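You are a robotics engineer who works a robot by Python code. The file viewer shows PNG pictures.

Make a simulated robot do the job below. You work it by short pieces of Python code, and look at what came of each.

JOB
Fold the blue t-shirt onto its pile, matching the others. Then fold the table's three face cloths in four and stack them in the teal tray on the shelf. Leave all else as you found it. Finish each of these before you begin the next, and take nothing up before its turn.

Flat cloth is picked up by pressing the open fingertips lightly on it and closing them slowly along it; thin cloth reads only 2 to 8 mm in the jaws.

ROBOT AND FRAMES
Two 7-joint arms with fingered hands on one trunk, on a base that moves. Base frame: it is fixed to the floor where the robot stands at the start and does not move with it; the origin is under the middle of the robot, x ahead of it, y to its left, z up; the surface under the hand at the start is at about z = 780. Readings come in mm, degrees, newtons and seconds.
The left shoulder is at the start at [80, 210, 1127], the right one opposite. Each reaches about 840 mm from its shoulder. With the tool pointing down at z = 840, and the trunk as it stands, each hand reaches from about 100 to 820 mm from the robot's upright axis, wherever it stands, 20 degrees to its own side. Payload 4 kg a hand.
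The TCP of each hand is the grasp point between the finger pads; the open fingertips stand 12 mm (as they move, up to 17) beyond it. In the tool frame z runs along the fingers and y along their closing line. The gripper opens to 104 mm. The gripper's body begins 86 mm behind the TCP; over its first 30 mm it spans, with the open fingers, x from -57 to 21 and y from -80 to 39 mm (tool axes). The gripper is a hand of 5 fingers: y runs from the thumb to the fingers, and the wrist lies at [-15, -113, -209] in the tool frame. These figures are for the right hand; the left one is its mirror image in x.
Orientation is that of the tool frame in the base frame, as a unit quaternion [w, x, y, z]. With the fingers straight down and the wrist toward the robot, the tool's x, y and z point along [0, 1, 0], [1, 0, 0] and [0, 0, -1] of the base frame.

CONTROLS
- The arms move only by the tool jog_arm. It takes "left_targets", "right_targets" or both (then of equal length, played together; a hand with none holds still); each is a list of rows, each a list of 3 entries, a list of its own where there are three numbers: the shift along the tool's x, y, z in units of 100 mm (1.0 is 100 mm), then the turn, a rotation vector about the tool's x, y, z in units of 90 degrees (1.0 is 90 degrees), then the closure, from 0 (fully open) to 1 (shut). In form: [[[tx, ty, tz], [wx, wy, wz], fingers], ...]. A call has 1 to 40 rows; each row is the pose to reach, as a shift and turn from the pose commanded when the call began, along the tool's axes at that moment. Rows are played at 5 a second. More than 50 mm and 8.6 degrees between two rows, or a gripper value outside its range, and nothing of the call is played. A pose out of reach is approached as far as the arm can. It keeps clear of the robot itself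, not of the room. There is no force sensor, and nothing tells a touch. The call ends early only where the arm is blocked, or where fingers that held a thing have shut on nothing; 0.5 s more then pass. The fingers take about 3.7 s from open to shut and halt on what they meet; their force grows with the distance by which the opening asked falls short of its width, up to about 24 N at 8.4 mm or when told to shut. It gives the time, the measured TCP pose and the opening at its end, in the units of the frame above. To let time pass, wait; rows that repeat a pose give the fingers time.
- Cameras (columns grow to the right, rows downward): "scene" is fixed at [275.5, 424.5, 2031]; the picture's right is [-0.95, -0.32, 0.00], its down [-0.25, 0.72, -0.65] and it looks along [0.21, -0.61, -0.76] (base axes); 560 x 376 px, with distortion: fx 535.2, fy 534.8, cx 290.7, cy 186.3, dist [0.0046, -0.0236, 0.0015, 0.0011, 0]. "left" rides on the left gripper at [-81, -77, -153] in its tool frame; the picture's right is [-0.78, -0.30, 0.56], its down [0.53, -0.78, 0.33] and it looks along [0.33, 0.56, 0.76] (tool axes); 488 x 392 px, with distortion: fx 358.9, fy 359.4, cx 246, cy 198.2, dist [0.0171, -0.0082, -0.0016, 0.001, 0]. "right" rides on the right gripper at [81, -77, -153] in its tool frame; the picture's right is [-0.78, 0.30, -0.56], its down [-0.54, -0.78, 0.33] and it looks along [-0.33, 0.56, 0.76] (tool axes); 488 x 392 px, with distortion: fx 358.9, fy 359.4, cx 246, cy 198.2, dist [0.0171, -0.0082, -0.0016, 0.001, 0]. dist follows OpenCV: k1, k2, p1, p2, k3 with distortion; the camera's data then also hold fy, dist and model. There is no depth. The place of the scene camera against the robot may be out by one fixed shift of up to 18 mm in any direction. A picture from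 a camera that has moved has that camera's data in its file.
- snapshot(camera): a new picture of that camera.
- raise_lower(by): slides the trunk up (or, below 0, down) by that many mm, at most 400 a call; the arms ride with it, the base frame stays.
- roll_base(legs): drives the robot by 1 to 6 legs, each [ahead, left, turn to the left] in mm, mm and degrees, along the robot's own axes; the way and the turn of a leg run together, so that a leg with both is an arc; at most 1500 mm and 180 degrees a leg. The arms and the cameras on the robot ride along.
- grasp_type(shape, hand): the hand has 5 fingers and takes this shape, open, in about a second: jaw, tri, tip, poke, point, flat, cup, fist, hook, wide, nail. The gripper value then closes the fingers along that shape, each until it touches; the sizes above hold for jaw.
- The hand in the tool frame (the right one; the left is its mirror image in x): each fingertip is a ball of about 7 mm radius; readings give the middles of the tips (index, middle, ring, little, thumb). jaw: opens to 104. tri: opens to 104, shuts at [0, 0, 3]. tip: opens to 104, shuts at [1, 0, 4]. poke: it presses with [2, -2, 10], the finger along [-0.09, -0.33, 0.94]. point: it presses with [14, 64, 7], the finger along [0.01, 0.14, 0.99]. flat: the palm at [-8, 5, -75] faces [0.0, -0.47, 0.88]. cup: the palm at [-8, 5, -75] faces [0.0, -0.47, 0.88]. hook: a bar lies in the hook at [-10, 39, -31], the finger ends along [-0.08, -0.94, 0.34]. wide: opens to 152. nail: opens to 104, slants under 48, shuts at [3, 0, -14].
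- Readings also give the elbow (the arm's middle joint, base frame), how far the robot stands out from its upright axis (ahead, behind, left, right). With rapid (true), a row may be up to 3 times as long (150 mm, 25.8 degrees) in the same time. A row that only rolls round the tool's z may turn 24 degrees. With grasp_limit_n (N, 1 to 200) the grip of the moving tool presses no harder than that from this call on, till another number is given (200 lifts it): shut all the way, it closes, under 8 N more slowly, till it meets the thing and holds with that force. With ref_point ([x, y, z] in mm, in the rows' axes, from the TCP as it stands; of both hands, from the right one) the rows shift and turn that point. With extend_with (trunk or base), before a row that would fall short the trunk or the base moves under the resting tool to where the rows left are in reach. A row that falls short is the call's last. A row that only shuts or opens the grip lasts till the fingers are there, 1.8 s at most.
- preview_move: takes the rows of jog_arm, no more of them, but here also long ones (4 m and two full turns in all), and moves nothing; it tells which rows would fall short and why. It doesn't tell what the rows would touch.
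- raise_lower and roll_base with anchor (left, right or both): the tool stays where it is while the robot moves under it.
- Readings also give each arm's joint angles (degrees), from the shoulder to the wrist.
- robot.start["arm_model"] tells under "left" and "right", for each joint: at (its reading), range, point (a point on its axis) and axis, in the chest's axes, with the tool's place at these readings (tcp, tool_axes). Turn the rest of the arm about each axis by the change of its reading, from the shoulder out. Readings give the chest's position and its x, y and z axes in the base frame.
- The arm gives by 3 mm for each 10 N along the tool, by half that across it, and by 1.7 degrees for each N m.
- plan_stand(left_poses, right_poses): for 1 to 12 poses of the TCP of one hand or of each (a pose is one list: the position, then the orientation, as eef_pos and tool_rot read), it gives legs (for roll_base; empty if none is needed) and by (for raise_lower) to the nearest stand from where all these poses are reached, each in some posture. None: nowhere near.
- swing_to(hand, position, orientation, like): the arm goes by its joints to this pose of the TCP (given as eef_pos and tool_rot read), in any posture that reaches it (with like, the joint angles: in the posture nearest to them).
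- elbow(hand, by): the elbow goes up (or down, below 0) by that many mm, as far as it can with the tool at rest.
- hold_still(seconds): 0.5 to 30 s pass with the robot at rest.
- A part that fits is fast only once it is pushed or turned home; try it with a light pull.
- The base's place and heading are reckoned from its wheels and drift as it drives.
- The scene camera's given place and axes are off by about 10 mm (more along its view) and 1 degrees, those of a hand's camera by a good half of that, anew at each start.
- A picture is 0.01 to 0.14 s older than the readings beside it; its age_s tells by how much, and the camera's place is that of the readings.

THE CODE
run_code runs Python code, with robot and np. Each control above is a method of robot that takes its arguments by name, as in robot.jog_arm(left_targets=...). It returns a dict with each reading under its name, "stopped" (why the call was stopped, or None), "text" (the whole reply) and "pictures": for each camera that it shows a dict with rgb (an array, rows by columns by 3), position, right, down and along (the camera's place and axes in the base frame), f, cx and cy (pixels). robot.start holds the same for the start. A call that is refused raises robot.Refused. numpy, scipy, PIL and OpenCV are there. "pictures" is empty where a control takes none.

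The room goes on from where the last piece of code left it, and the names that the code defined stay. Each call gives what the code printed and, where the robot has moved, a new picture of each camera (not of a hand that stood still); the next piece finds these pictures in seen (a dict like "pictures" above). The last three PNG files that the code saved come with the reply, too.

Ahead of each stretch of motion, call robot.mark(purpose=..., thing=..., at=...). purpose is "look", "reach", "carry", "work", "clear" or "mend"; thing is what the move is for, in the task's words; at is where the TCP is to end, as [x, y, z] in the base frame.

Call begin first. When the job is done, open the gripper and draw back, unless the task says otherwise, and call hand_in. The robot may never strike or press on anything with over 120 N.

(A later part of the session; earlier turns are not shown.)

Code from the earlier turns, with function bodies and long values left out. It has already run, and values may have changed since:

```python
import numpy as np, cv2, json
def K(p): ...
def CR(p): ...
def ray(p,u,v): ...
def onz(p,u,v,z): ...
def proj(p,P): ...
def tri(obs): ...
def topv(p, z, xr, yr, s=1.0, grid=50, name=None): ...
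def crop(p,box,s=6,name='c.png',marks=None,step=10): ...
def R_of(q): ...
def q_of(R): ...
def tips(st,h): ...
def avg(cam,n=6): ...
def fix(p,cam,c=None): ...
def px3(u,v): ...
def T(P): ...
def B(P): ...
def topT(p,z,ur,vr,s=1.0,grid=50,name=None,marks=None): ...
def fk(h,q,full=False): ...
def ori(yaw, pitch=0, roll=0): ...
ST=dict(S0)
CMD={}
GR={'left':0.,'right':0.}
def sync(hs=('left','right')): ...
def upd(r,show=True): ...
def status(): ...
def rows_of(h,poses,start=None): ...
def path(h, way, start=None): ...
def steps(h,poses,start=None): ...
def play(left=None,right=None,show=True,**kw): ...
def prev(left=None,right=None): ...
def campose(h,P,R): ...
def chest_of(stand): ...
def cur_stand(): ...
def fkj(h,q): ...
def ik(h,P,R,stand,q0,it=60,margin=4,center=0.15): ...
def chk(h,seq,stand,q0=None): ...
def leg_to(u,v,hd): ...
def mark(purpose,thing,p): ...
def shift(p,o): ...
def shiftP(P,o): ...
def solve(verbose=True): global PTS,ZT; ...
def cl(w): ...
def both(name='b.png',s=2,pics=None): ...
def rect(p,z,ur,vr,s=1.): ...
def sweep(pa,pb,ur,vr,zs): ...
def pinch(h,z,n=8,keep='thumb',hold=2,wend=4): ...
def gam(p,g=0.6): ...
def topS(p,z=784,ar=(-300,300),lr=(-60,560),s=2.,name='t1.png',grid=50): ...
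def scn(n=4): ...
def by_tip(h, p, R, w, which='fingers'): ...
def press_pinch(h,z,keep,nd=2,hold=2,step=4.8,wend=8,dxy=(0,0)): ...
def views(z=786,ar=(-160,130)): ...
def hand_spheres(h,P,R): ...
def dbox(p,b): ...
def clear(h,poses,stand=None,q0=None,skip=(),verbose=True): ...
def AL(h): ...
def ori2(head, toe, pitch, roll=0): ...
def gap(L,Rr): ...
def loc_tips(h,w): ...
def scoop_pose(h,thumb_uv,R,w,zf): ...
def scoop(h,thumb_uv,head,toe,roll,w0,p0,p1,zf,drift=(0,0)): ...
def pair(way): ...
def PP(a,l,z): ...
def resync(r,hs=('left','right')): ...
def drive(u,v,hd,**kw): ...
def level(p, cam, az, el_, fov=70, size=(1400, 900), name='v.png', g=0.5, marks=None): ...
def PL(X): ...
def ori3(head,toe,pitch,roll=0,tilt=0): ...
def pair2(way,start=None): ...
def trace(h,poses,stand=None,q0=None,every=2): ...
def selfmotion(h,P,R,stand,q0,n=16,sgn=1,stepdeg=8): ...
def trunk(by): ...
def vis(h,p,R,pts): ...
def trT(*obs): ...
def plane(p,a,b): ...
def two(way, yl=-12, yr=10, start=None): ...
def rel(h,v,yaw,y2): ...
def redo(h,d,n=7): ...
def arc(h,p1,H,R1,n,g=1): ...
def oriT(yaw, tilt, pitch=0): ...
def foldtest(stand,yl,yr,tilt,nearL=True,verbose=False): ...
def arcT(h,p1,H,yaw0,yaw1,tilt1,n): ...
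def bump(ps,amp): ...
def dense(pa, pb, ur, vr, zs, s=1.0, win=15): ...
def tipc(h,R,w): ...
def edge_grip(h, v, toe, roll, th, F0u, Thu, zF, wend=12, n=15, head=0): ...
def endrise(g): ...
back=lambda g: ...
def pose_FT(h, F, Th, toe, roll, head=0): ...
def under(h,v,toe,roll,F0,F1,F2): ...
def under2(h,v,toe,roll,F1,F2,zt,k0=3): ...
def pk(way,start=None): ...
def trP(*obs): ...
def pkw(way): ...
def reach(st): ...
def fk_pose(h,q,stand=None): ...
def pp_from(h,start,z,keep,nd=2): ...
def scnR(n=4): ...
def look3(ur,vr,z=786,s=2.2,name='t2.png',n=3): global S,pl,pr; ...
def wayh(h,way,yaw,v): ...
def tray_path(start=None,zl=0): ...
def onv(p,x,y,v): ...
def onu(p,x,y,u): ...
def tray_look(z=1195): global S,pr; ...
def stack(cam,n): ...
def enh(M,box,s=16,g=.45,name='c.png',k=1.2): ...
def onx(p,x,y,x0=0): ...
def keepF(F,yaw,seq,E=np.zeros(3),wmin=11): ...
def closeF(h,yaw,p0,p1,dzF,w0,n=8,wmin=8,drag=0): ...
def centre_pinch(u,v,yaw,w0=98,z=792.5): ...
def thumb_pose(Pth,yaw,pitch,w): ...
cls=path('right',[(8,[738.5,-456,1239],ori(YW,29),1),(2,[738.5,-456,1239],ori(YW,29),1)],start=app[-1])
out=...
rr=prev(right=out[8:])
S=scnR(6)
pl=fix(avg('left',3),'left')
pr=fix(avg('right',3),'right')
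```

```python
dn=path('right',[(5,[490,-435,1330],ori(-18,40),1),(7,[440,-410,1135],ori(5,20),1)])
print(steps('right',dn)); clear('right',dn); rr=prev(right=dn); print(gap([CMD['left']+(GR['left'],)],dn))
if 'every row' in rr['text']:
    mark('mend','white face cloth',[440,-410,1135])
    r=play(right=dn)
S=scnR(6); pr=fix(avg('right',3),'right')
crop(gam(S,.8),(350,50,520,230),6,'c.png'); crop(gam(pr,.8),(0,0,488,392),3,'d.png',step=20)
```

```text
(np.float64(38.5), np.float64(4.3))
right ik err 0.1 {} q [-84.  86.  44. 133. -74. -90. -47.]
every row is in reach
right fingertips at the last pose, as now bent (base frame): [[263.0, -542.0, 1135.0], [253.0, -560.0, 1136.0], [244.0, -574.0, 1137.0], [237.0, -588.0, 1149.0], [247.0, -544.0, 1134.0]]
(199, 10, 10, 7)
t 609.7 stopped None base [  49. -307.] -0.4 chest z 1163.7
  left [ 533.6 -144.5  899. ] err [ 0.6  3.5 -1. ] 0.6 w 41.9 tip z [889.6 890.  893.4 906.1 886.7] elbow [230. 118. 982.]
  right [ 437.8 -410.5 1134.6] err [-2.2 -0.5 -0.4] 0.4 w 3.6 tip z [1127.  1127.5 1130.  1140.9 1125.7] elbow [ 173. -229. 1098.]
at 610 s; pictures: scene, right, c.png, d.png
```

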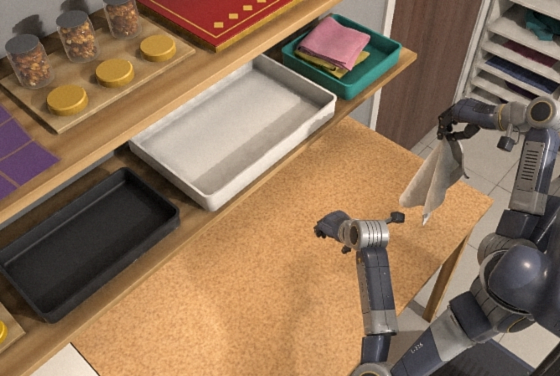

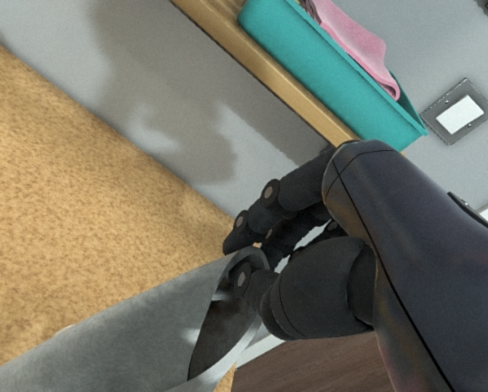

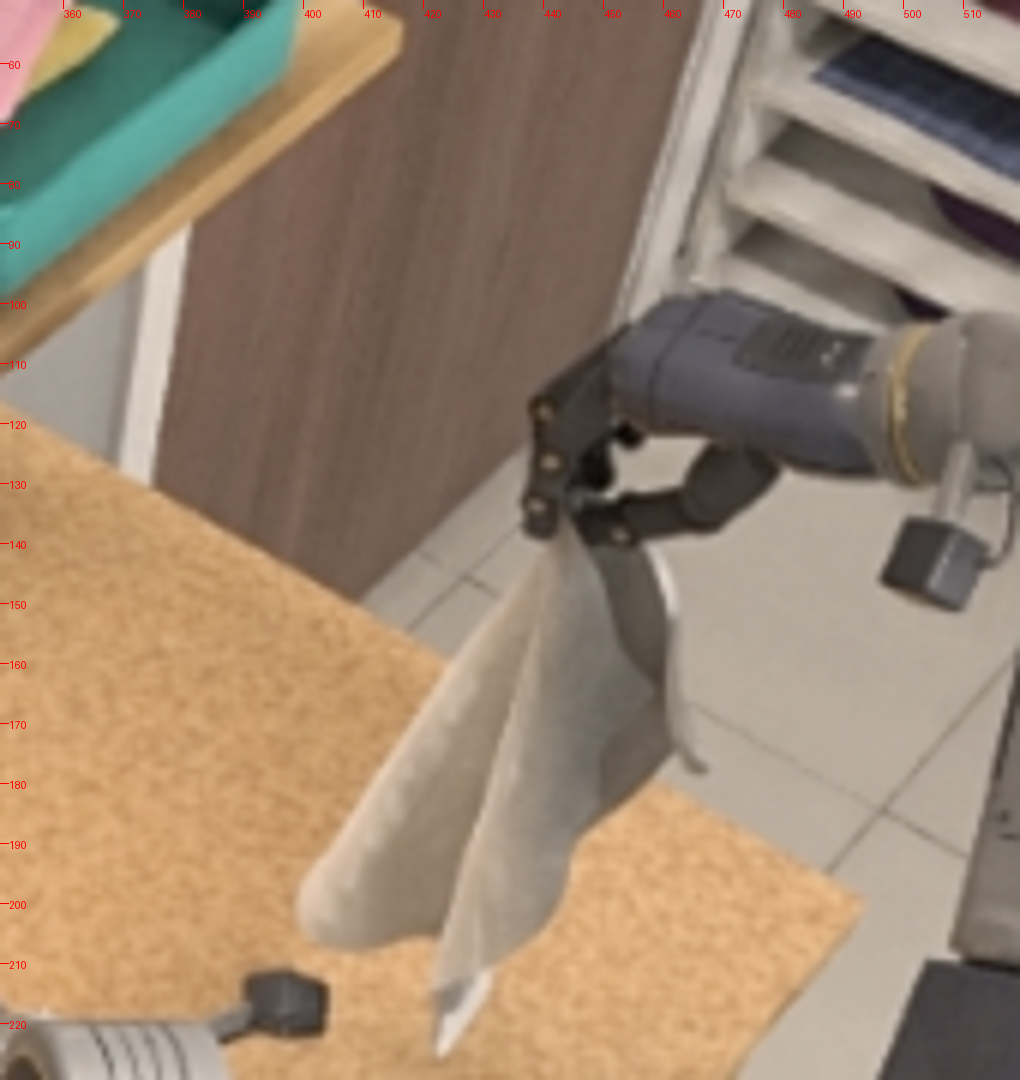

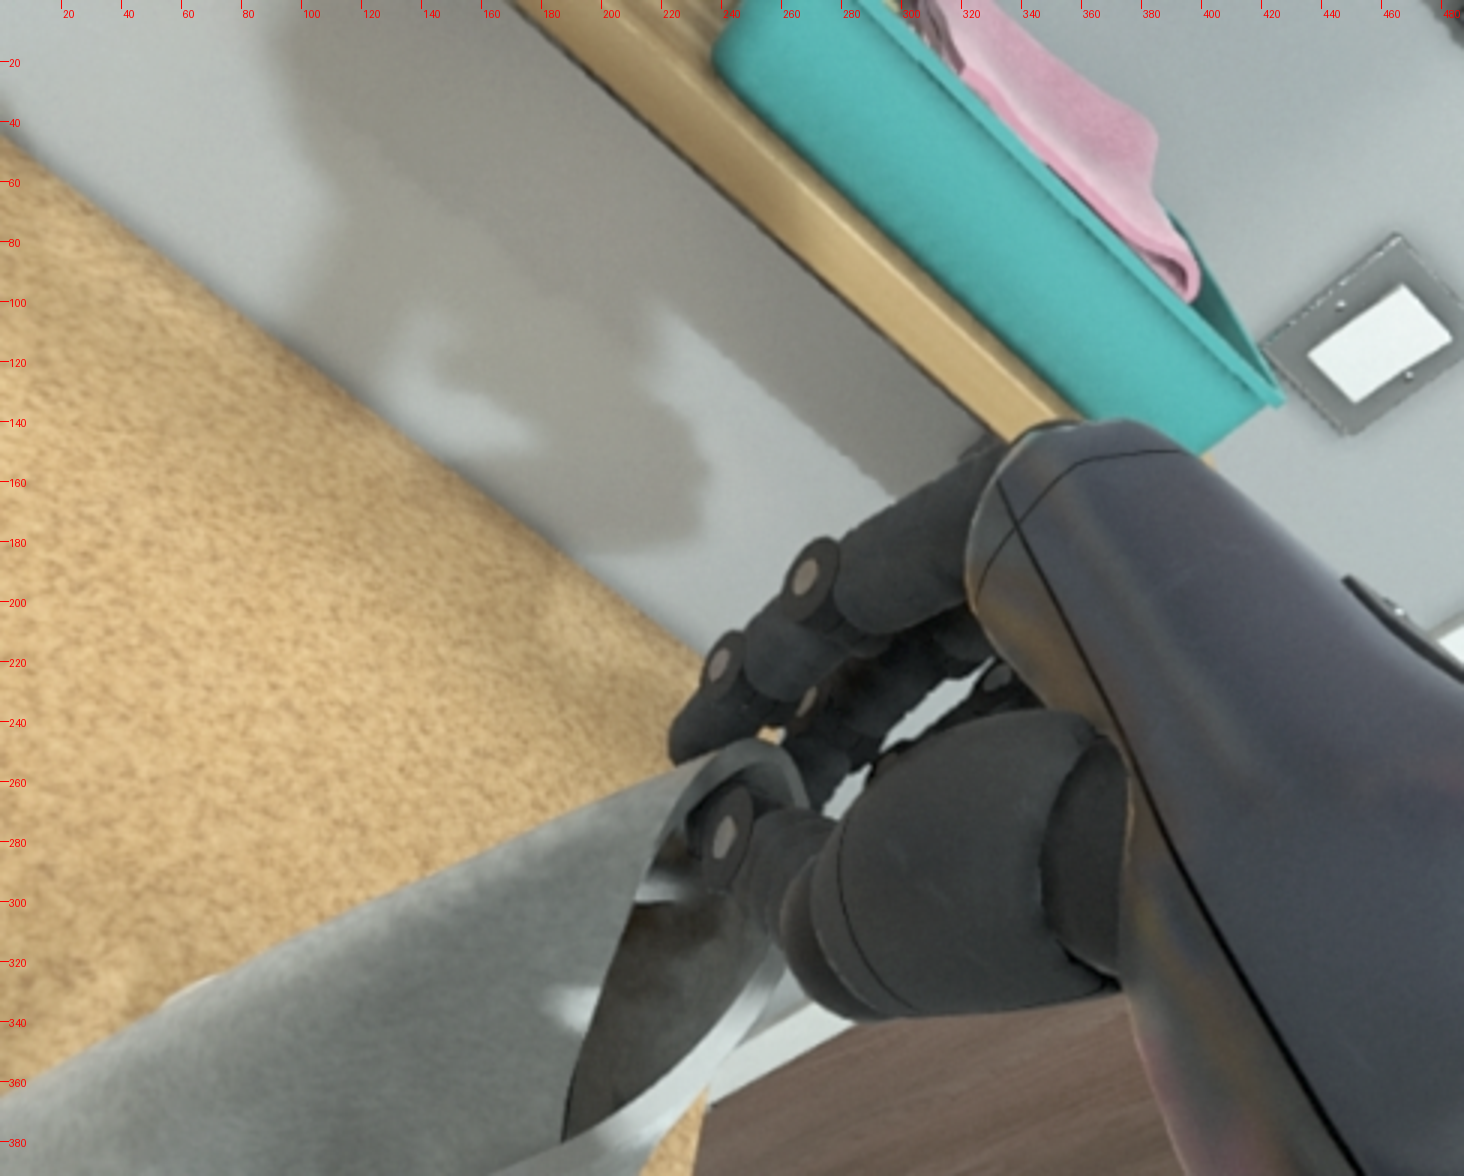

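```python
lay=path('right',[(3,[470,-372,1096],ori(5,19),1),(4,[555,-356,1040],ori(4,17),1),(4,[630,-350,950],ori(3,14),1),(3,[700,-350,868],ori(2,12),1),(4,[765,-350,812],ori(0,10),1)])
lf=path('left',[(8,[480,-105,905],ori(-25,4),cl(42)),(10,[455,-120,890],ori(-30,4),cl(42))])
print(steps('right',lay),steps('left',lf)); clear('right',lay); clear('left',lf); rr=prev(left=lf,right=lay); print(gap(lf,lay))
```

```text
(np.float64(38.7), np.float64(0.8)) (np.float64(12.1), np.float64(0.5))
right ik err 0.1 {'shelf': (40, 6, 2), 'table': (49, 17, 0)} q [-38.  60.  61.  45. -49. -39.  -1.]
left ik err 0.1 {} q [ 82.  57. -94. 125.  53. -65.  11.]
every row is in reach
left fingertips at the last pose, as now bent (base frame): [[388.0, -309.0, 887.0], [402.0, -300.0, 887.0], [414.0, -289.0, 891.0], [428.0, -280.0, 903.0], [358.0, -260.0, 884.0]]
right fingertips at the last pose, as now bent (base frame): [[588.0, -611.0, 813.0], [578.0, -628.0, 814.0], [568.0, -641.0, 816.0], [561.0, -656.0, 828.0], [572.0, -614.0, 815.0]]
(107, 13, 2, 10)
at 612 s; pictures: scene
```

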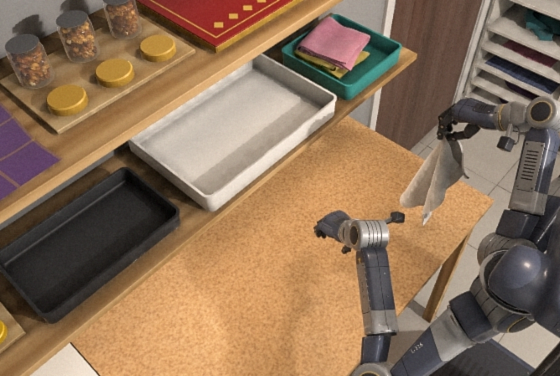

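```python
mark('mend','white face cloth',[765,-350,812])
r=play(left=lf,right=lay)
look3((380,820),(-560,-140),z=790,s=1.8)
crop(gam(S,.8),(300,110,480,270),7,'c.png')
```

```text
t 616.9 stopped None base [  49. -307.] -0.4 chest z 1163.3
  left [ 455.5 -118.1  889. ] err [ 0.5  1.9 -1. ] 0.6 w 41.7 tip z [879.7 879.9 883.8 896.1 876.6] elbow [135. 127. 965.]
  right [ 764.7 -348.5  814.8] err [-0.3  1.5  2.8] 0.4 w 3.4 tip z [805.8 806.1 809.2 820.6 806.2] elbow [ 314. -339. 1012.]
at 617 s; pictures: scene, right, left, t2.png, b.png, c.png
```

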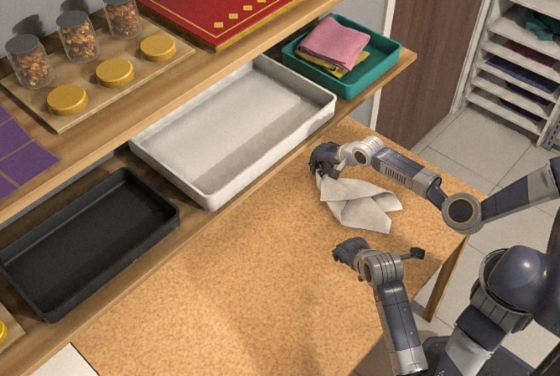

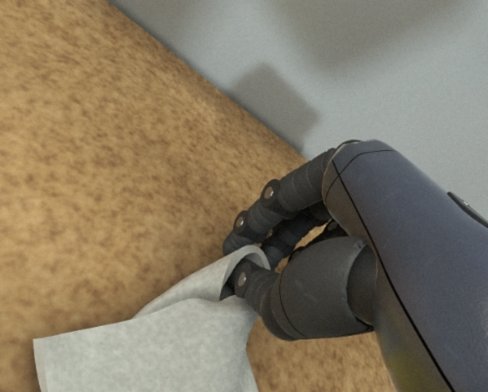

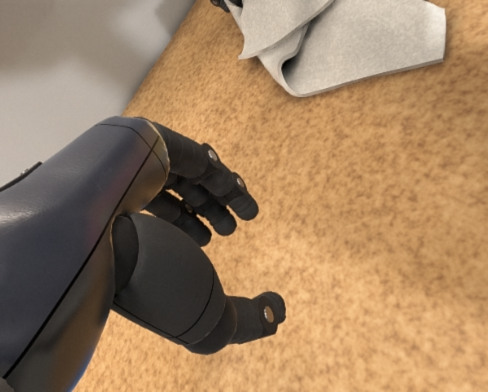

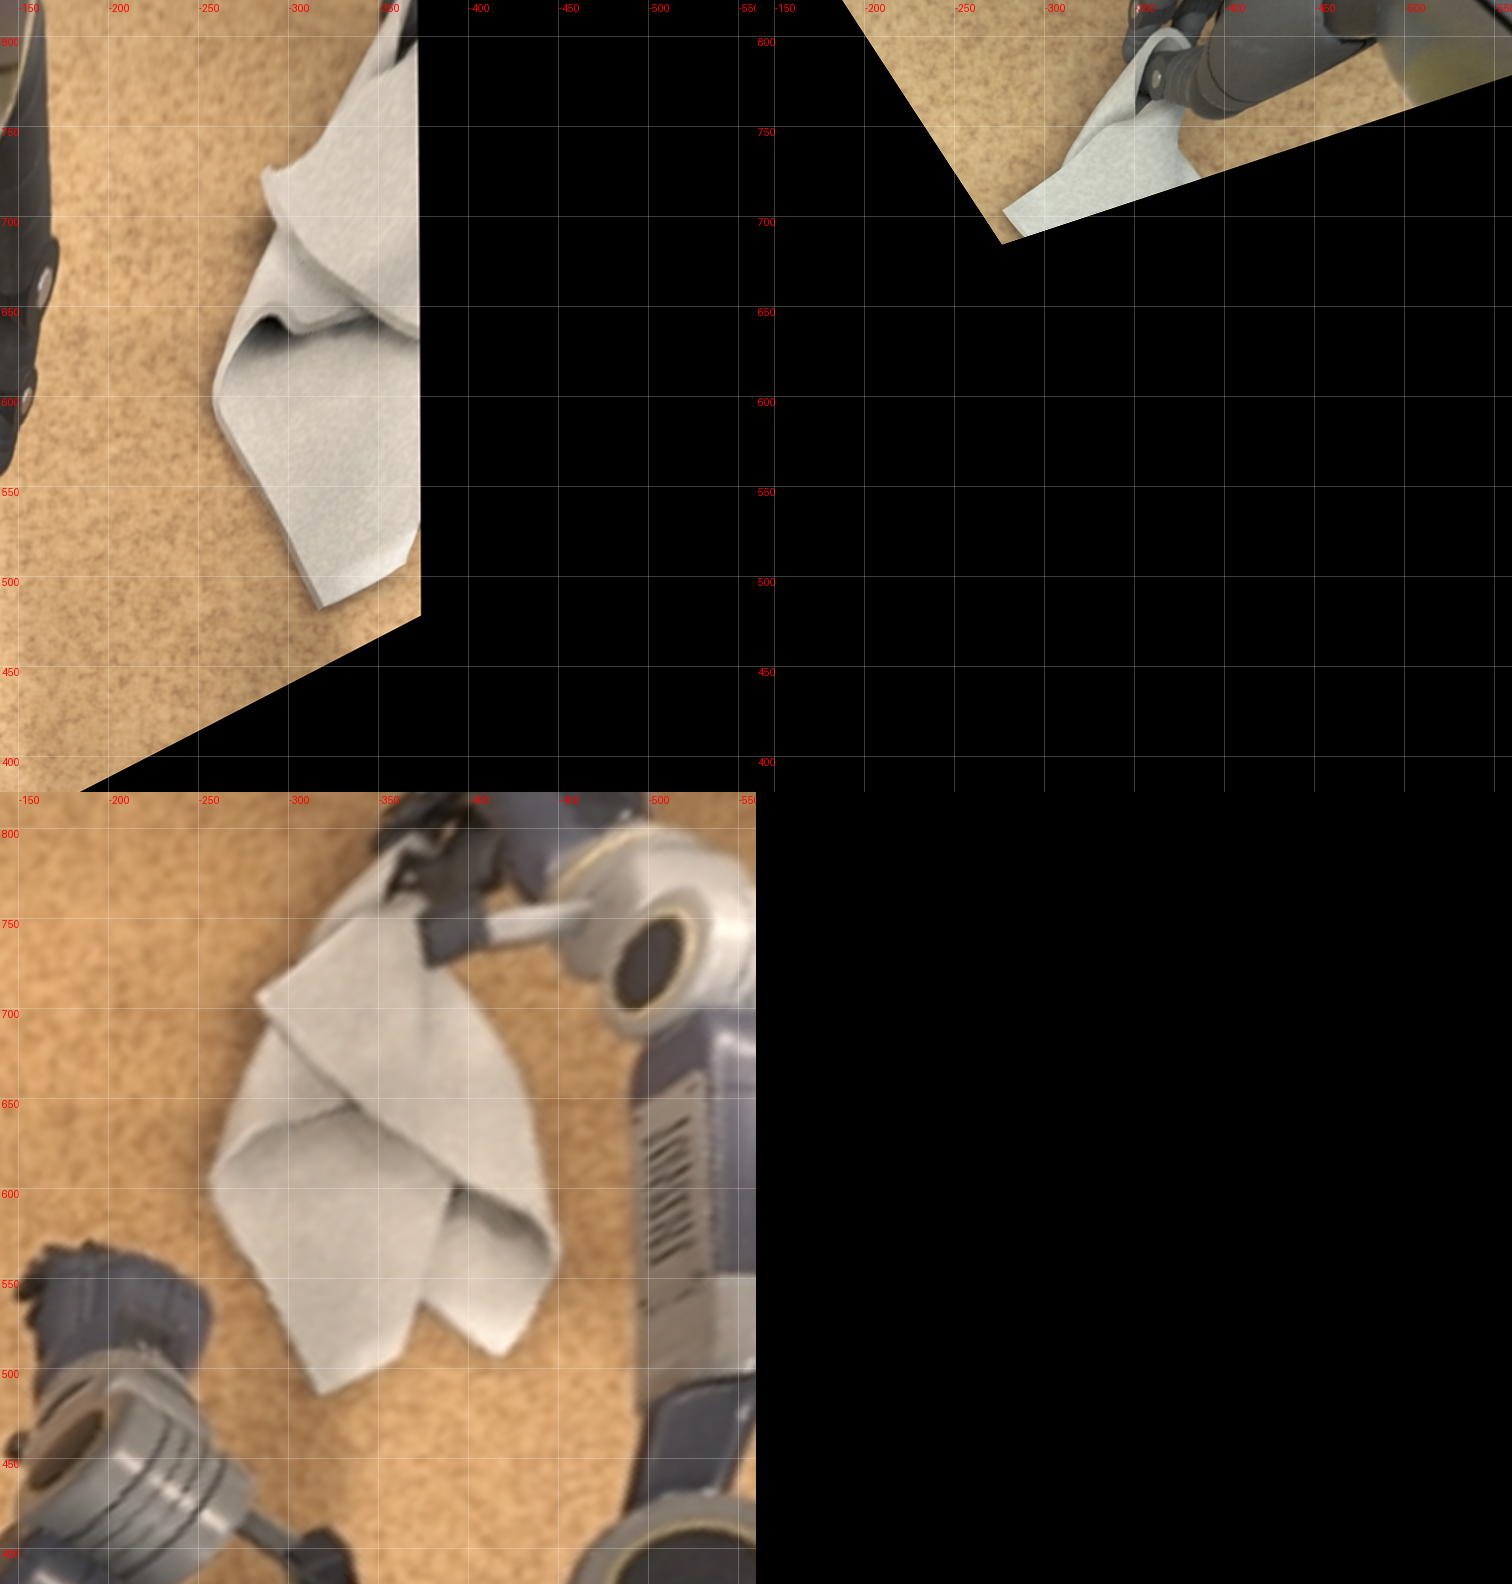

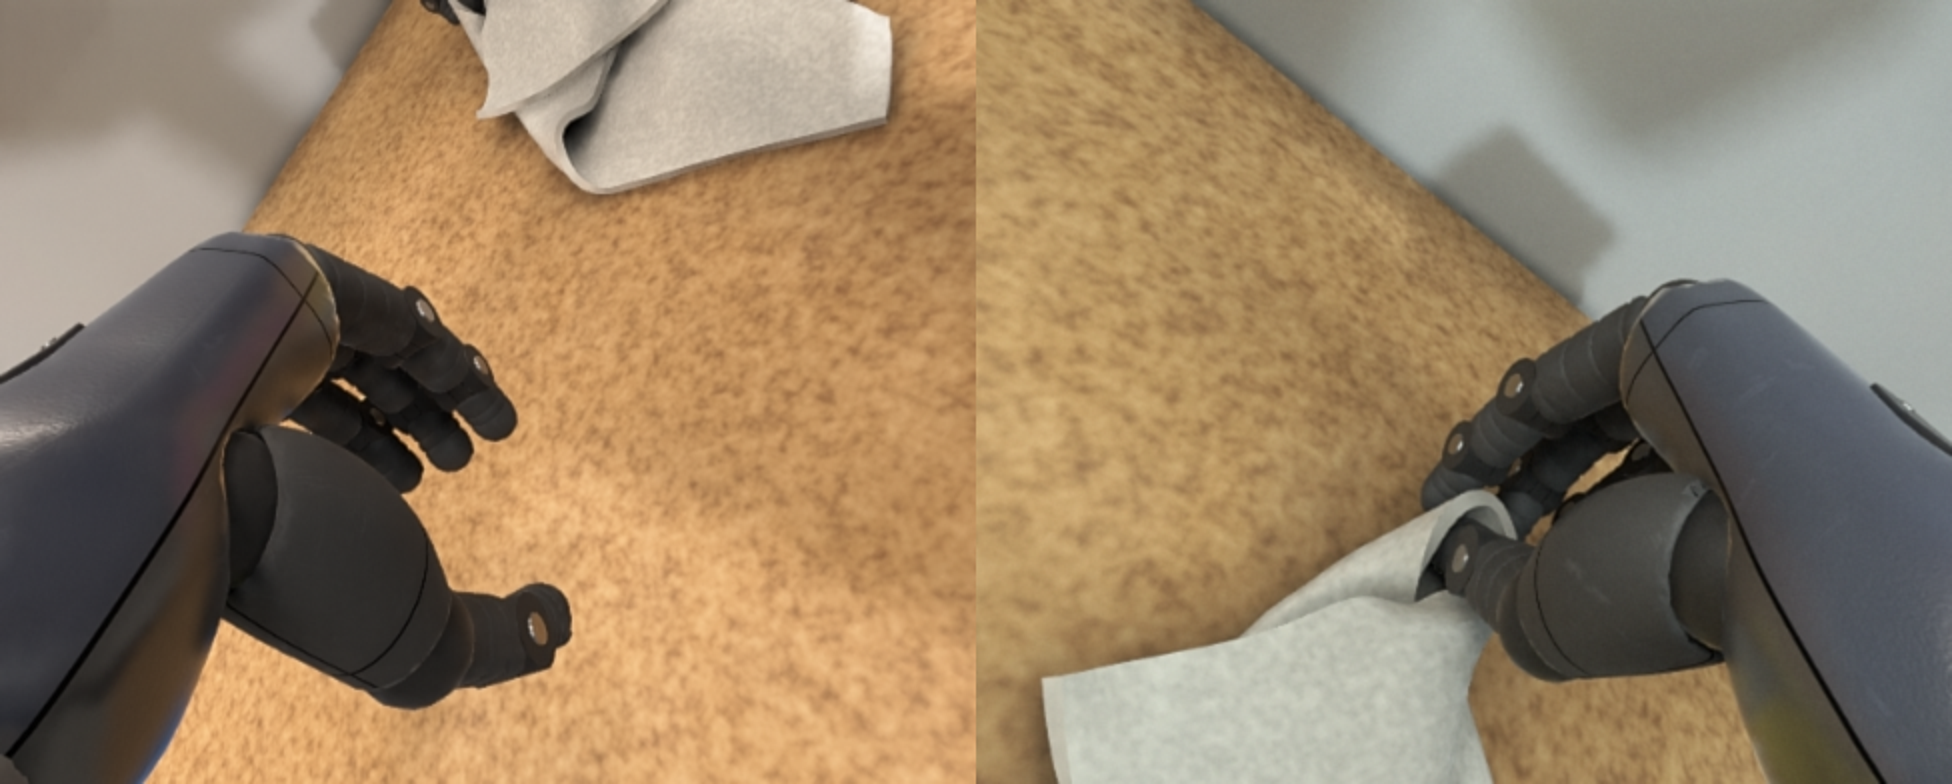

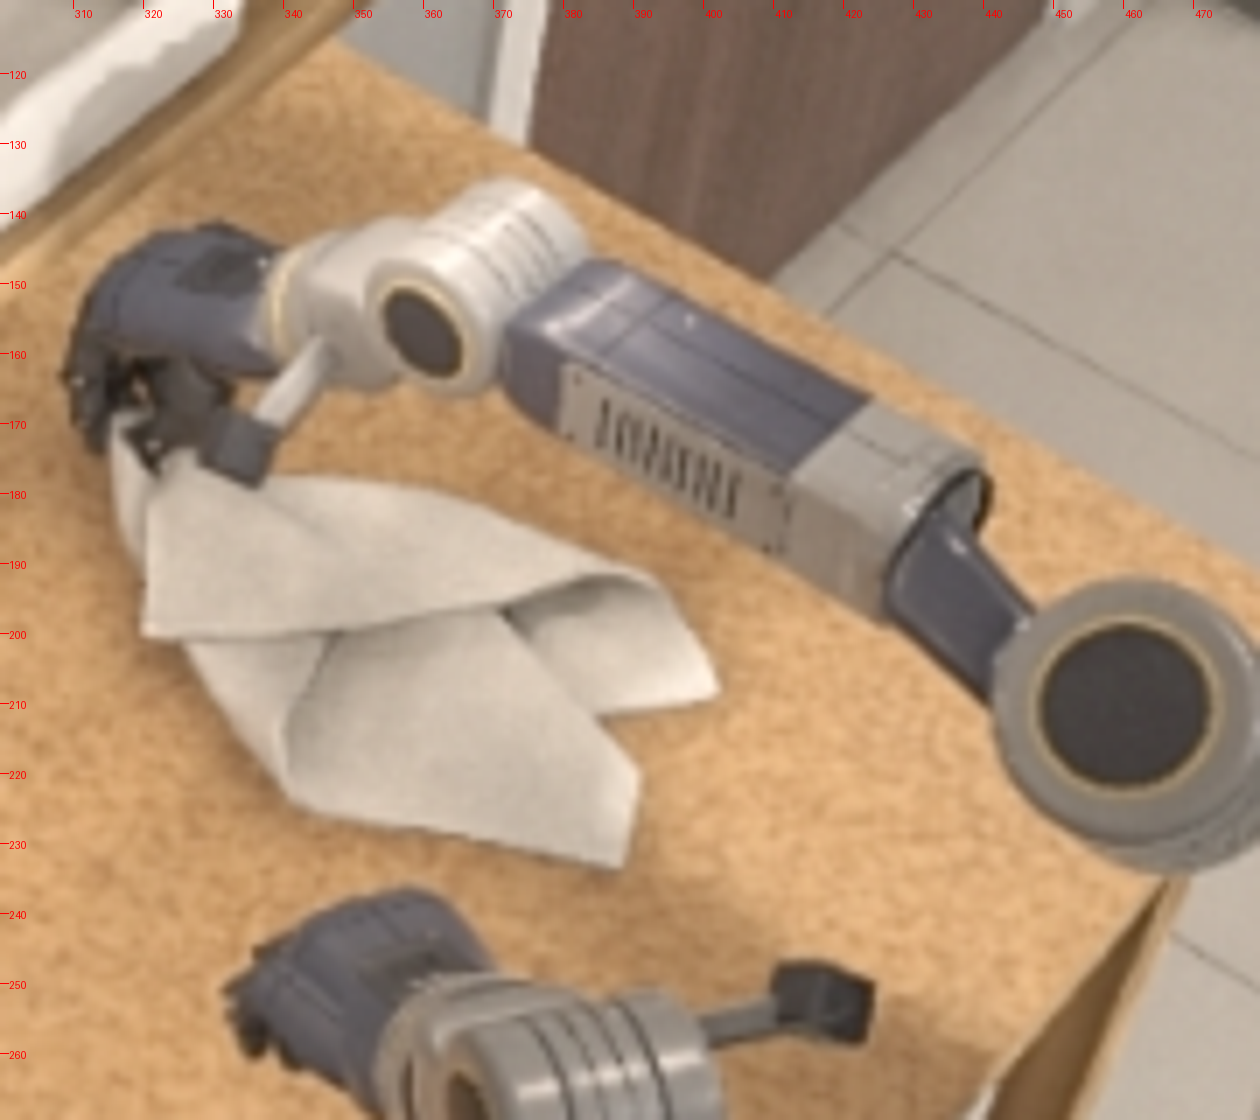

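```python
import linecache
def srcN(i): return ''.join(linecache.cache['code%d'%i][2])
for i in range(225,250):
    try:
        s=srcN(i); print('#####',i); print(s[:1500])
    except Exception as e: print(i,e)
```

```text
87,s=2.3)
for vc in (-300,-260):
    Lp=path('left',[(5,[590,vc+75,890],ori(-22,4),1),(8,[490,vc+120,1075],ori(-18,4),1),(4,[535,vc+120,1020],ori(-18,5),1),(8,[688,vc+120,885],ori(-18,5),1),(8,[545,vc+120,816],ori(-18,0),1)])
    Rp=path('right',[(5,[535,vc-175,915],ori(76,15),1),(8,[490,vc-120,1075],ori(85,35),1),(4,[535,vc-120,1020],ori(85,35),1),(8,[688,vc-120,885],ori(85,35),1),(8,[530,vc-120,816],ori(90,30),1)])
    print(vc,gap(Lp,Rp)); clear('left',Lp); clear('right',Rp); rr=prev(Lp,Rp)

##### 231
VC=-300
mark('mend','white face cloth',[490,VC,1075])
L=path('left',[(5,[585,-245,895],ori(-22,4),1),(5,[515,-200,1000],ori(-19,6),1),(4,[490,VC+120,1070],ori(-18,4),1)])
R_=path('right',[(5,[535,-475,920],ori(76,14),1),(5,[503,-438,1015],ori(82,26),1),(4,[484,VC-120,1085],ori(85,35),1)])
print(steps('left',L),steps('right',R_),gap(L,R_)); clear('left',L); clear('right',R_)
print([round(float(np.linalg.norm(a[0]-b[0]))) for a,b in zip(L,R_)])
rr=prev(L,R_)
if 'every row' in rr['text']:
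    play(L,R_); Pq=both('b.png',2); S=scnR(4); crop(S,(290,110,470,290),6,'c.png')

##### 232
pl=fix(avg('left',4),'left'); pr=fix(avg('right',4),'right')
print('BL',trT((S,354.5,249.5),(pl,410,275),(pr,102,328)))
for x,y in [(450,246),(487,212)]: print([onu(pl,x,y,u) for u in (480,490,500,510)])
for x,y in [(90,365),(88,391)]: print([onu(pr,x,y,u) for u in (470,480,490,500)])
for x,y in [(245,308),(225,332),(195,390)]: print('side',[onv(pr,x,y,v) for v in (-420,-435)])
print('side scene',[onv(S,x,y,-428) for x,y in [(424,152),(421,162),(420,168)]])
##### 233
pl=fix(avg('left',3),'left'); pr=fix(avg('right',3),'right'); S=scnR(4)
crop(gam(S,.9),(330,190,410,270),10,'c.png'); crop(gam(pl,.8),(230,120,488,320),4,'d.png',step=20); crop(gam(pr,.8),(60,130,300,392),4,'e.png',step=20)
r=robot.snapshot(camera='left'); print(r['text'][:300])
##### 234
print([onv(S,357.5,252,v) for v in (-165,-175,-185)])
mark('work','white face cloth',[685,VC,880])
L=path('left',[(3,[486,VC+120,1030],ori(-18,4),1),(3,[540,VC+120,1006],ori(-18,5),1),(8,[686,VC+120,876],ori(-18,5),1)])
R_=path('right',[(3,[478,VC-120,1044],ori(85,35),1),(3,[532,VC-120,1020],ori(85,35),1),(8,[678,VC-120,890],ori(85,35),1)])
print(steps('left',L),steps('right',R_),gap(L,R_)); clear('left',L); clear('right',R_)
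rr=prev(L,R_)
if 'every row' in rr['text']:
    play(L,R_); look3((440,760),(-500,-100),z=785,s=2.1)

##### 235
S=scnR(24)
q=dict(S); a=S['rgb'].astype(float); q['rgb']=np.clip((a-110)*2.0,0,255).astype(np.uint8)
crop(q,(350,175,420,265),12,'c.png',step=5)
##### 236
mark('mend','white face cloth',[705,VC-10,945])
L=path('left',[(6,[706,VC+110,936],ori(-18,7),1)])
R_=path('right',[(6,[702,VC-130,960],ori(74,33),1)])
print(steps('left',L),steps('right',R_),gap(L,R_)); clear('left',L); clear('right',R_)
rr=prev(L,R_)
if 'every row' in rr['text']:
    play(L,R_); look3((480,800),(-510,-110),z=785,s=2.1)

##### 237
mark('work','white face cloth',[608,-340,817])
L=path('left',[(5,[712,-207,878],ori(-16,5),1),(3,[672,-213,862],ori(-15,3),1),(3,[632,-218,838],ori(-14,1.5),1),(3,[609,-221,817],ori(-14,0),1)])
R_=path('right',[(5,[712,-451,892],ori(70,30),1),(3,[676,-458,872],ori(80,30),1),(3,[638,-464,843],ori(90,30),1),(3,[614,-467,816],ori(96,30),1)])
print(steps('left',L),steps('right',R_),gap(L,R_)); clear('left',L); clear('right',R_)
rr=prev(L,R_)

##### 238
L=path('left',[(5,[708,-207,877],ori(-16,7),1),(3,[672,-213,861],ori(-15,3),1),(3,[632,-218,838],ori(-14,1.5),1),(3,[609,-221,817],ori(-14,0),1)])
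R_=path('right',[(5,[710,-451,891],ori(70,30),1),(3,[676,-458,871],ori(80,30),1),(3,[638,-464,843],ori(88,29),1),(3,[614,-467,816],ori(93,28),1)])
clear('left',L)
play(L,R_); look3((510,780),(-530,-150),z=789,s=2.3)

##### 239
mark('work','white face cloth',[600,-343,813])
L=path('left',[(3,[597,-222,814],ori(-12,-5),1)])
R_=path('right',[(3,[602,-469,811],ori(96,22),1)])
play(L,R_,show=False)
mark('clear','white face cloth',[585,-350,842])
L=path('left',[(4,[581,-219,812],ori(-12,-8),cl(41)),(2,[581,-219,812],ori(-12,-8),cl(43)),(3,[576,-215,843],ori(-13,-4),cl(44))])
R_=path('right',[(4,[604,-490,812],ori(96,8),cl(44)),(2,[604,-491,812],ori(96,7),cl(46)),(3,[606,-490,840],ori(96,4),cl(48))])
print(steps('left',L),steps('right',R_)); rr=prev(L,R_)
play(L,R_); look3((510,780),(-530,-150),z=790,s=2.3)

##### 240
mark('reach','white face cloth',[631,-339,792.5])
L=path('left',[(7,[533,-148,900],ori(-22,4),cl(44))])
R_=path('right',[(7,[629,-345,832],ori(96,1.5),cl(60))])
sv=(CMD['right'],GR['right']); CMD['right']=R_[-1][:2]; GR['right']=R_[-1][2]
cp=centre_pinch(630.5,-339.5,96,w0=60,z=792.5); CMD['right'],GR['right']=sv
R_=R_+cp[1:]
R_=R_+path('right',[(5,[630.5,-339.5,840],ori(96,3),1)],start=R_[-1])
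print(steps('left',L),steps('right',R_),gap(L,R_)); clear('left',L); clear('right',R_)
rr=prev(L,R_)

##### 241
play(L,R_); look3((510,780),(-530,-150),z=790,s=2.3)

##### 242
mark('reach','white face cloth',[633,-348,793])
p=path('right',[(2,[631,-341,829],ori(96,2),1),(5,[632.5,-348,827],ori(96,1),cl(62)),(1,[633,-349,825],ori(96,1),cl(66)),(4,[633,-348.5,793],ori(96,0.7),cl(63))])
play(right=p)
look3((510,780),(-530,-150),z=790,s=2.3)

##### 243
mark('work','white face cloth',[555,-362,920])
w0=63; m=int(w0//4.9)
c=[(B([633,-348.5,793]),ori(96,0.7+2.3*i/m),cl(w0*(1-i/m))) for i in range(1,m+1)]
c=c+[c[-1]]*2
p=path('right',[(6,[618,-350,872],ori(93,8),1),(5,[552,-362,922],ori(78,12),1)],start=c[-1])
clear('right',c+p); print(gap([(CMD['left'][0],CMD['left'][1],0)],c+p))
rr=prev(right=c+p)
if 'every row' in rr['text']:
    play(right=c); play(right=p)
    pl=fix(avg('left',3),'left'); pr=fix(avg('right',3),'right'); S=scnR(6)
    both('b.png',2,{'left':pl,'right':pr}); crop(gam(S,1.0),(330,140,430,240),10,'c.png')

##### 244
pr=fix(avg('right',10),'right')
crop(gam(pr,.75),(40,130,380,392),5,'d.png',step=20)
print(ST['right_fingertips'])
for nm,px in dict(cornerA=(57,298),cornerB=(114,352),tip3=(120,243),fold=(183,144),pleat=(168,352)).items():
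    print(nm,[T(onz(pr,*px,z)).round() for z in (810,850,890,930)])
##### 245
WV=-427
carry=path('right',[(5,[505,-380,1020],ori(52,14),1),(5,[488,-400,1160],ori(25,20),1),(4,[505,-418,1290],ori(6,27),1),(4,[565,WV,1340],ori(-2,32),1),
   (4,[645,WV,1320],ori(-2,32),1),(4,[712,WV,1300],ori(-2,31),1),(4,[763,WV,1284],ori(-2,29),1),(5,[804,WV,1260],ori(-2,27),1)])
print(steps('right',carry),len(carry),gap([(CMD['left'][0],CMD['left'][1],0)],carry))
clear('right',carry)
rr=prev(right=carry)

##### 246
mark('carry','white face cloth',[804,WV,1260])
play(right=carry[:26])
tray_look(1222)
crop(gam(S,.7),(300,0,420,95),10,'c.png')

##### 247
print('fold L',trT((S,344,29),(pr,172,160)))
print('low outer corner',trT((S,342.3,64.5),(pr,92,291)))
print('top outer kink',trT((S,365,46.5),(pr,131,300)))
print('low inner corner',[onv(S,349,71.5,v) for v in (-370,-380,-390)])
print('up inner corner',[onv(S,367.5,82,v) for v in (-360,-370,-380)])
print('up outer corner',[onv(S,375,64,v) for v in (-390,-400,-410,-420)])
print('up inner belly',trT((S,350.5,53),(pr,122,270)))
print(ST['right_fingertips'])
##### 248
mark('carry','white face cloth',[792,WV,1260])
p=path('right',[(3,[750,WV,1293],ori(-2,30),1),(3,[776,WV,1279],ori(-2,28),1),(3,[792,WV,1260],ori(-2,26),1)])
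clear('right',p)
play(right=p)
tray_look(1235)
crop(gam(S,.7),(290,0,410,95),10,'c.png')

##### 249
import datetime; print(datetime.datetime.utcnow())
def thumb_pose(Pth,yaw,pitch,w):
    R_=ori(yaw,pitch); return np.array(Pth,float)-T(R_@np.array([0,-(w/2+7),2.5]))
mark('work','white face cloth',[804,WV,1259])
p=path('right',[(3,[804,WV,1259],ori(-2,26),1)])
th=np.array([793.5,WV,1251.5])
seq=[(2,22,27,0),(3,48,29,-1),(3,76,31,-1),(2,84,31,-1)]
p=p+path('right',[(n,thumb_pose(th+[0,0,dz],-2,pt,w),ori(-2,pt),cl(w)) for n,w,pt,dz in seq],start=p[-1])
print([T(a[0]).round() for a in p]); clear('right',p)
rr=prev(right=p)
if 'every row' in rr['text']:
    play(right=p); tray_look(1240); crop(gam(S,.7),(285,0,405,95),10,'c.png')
at 617 s; pictures: none, as the robot has not moved
```

```python
stand=cur_stand(); q=np.array(ST['right_joint angles'])
print('at release lifted'); P_=B([760,-355,870]); R_=ori(0,6)
q1,e,pts=ik('right',P_,R_,stand,q,center=0); print(q1.round(),e,pts[3].round())
for sg in (1,-1):
    print(sg); selfmotion('right',P_,R_,stand,q1,n=9,sgn=sg,stepdeg=12)
print('at hover'); P_=B([500,-450,850]); R_=ori(-5,2)
q2,e,pts=ik('right',P_,R_,stand,q1,center=0); print(q2.round(),e,pts[3].round())
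for sg in (1,-1):
    print(sg); selfmotion('right',P_,R_,stand,q2,n=9,sgn=sg,stepdeg=12)
```

```text
at release lifted
[-39.  68.  65.  49. -53. -50.  -6.] 8.643520781905733e-11 [ 328. -330. 1042.]
1
0.0 [-35.  62.  48.  49. -41. -55.   0.] [ 330. -358. 1010.]
0.0 [-29.  57.  30.  49. -30. -59.   7.] [ 336. -392.  988.]
0.0 [-22.  55.  11.  49. -19. -62.  14.] [ 344. -428.  976.]
0.0 [-14.  55.  -7.  49.  -8. -63.  21.] [ 355. -465.  975.]
0.0 [ -6.  57. -26.  49.   3. -63.  28.] [ 367. -501.  984.]
0.0 [  0.  60. -44.  49.  14. -63.  35.] [ 381. -533. 1004.]
0.0 [  5.  66. -61.  49.  26. -60.  43.] [ 394. -560. 1034.]
0.0 [  8.  73. -79.  49.  38. -56.  50.] [ 407. -576. 1073.]
0.0 [  8.  81. -95.  49.  51. -51.  57.] [ 417. -580. 1117.]
-1
0.0 [-42.  75.  82.  49. -66. -43. -11.] [ 331. -311. 1082.]
0.0 [-42.  82.  99.  49. -79. -36. -15.] [ 338. -306. 1126.]
0.0 [-40.  89. 114.  49. -95. -29. -15.] [ 348. -313. 1167.]
0.0 [ -36.   95.  128.   49. -112.  -23.  -12.] [ 359. -329. 1200.]
0.0 [ -32.   98.  140.   49. -131.  -18.   -4.] [ 369. -349. 1223.]
0.2 [ -32.   99.  143.   49. -136.  -17.   -1.] [ 372. -354. 1227.]
0.4 [ -32.   99.  143.   49. -136.  -17.   -1.] [ 372. -354. 1227.]
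0.4 [ -32.   99.  143.   49. -136.  -17.   -1.] [ 372. -354. 1227.]
0.4 [ -32.   99.  143.   49. -136.  -17.   -1.] [ 372. -354. 1227.]
at hover
[-82.  42.  90. 117. -31. -73. -22.] 0.08752221923572795 [ 138. -313.  942.]
1
0.0 [-80.  29.  80. 117. -25. -80. -10.] [ 134. -375.  899.]
0.0 [-72.  19.  66. 117. -20. -84.   0.] [ 138. -427.  877.]
0.0 [-59.  13.  50. 117. -17. -86.   6.] [ 143. -462.  869.]
0.0 [-44.  10.  33. 117. -15. -87.  10.] [ 147. -483.  866.]
0.0 [-28.   9.  15. 117. -13. -88.  13.] [ 150. -499.  865.]
0.0 [-12.   9.  -3. 117. -11. -88.  16.] [ 153. -512.  864.]
0.0 [  4.   9. -20. 117. -10. -89.  18.] [ 157. -526.  865.]
0.0 [ 20.  11. -38. 117.  -8. -89.  21.] [ 162. -543.  866.]
0.0 [ 35.  14. -55. 117.  -5. -90.  26.] [ 169. -567.  870.]
-1
0.0 [-80.  57.  98. 117. -36. -65. -36.] [ 152. -263. 1004.]
0.0 [-77.  72. 106. 117. -38. -56. -49.] [ 176. -233. 1076.]
0.0 [-72.  86. 114. 117. -38. -47. -64.] [ 206. -227. 1149.]
0.0 [-65.  97. 123. 117. -34. -39. -80.] [ 237. -241. 1213.]
0.0 [-58. 107. 131. 117. -28. -33. -97.] [ 265. -268. 1262.]
0.0 [ -51.  114.  140.  117.  -19.  -29. -114.] [ 289. -301. 1298.]
0.2 [ -48.  115.  143.  117.  -15.  -28. -121.] [ 296. -313. 1307.]
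0.2 [ -48.  115.  143.  117.  -15.  -28. -121.] [ 296. -313. 1307.]
0.2 [ -48.  115.  143.  117.  -15.  -28. -121.] [ 296. -313. 1307.]
at 617 s; pictures: none, as the robot has not moved
```

```python
mark('clear','white face cloth',[680,-400,872])
p=path('right',[(4,[779,-350,808],ori(0,8),cl(34)),(2,[783,-350,810],ori(0,8),cl(42)),(4,[779,-354,858],ori(0,7),cl(44)),(5,[680,-400,874],ori(-2,5),cl(42))])
print(steps('right',p)); clear('right',p); rr=prev(right=p)
if 'every row' in rr['text']:
    play(right=p)
    print(ST['right_joint angles'])
    look3((380,820),(-560,-140),z=788,s=1.8)
```

```text
(np.float64(31.9), np.float64(0.6))
right ik err 0.0 {'shelf': (33, 11, 9), 'table': (44, 3, 0)} q [-50.  56.  64.  77. -40. -63. -15.]
every row is in reach
right fingertips at the last pose, as now bent (base frame): [[489.0, -625.0, 873.0], [480.0, -642.0, 874.0], [469.0, -655.0, 877.0], [462.0, -670.0, 889.0], [474.0, -628.0, 876.0]]
t 620.5 stopped None base [  49. -307.] -0.4 chest z 1163.7
  left [ 455.6 -118.1  888.9] err [ 0.6  1.9 -1.1] 0.6 w 41.7 tip z [879.6 879.8 883.7 896.  876.5] elbow [134. 127. 966.]
  right [ 680.  -398.8  875.4] err [-0.   1.2  1.4] 0.7 w 42.8 tip z [867.4 867.1 870.3 883.4 863.2] elbow [ 271. -303. 1011.]
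[-52.4, 60.6, 71.3, 78.1, -43.9, -59.2, -18.5]
at 621 s; pictures: scene, right, t2.png, b.png
```

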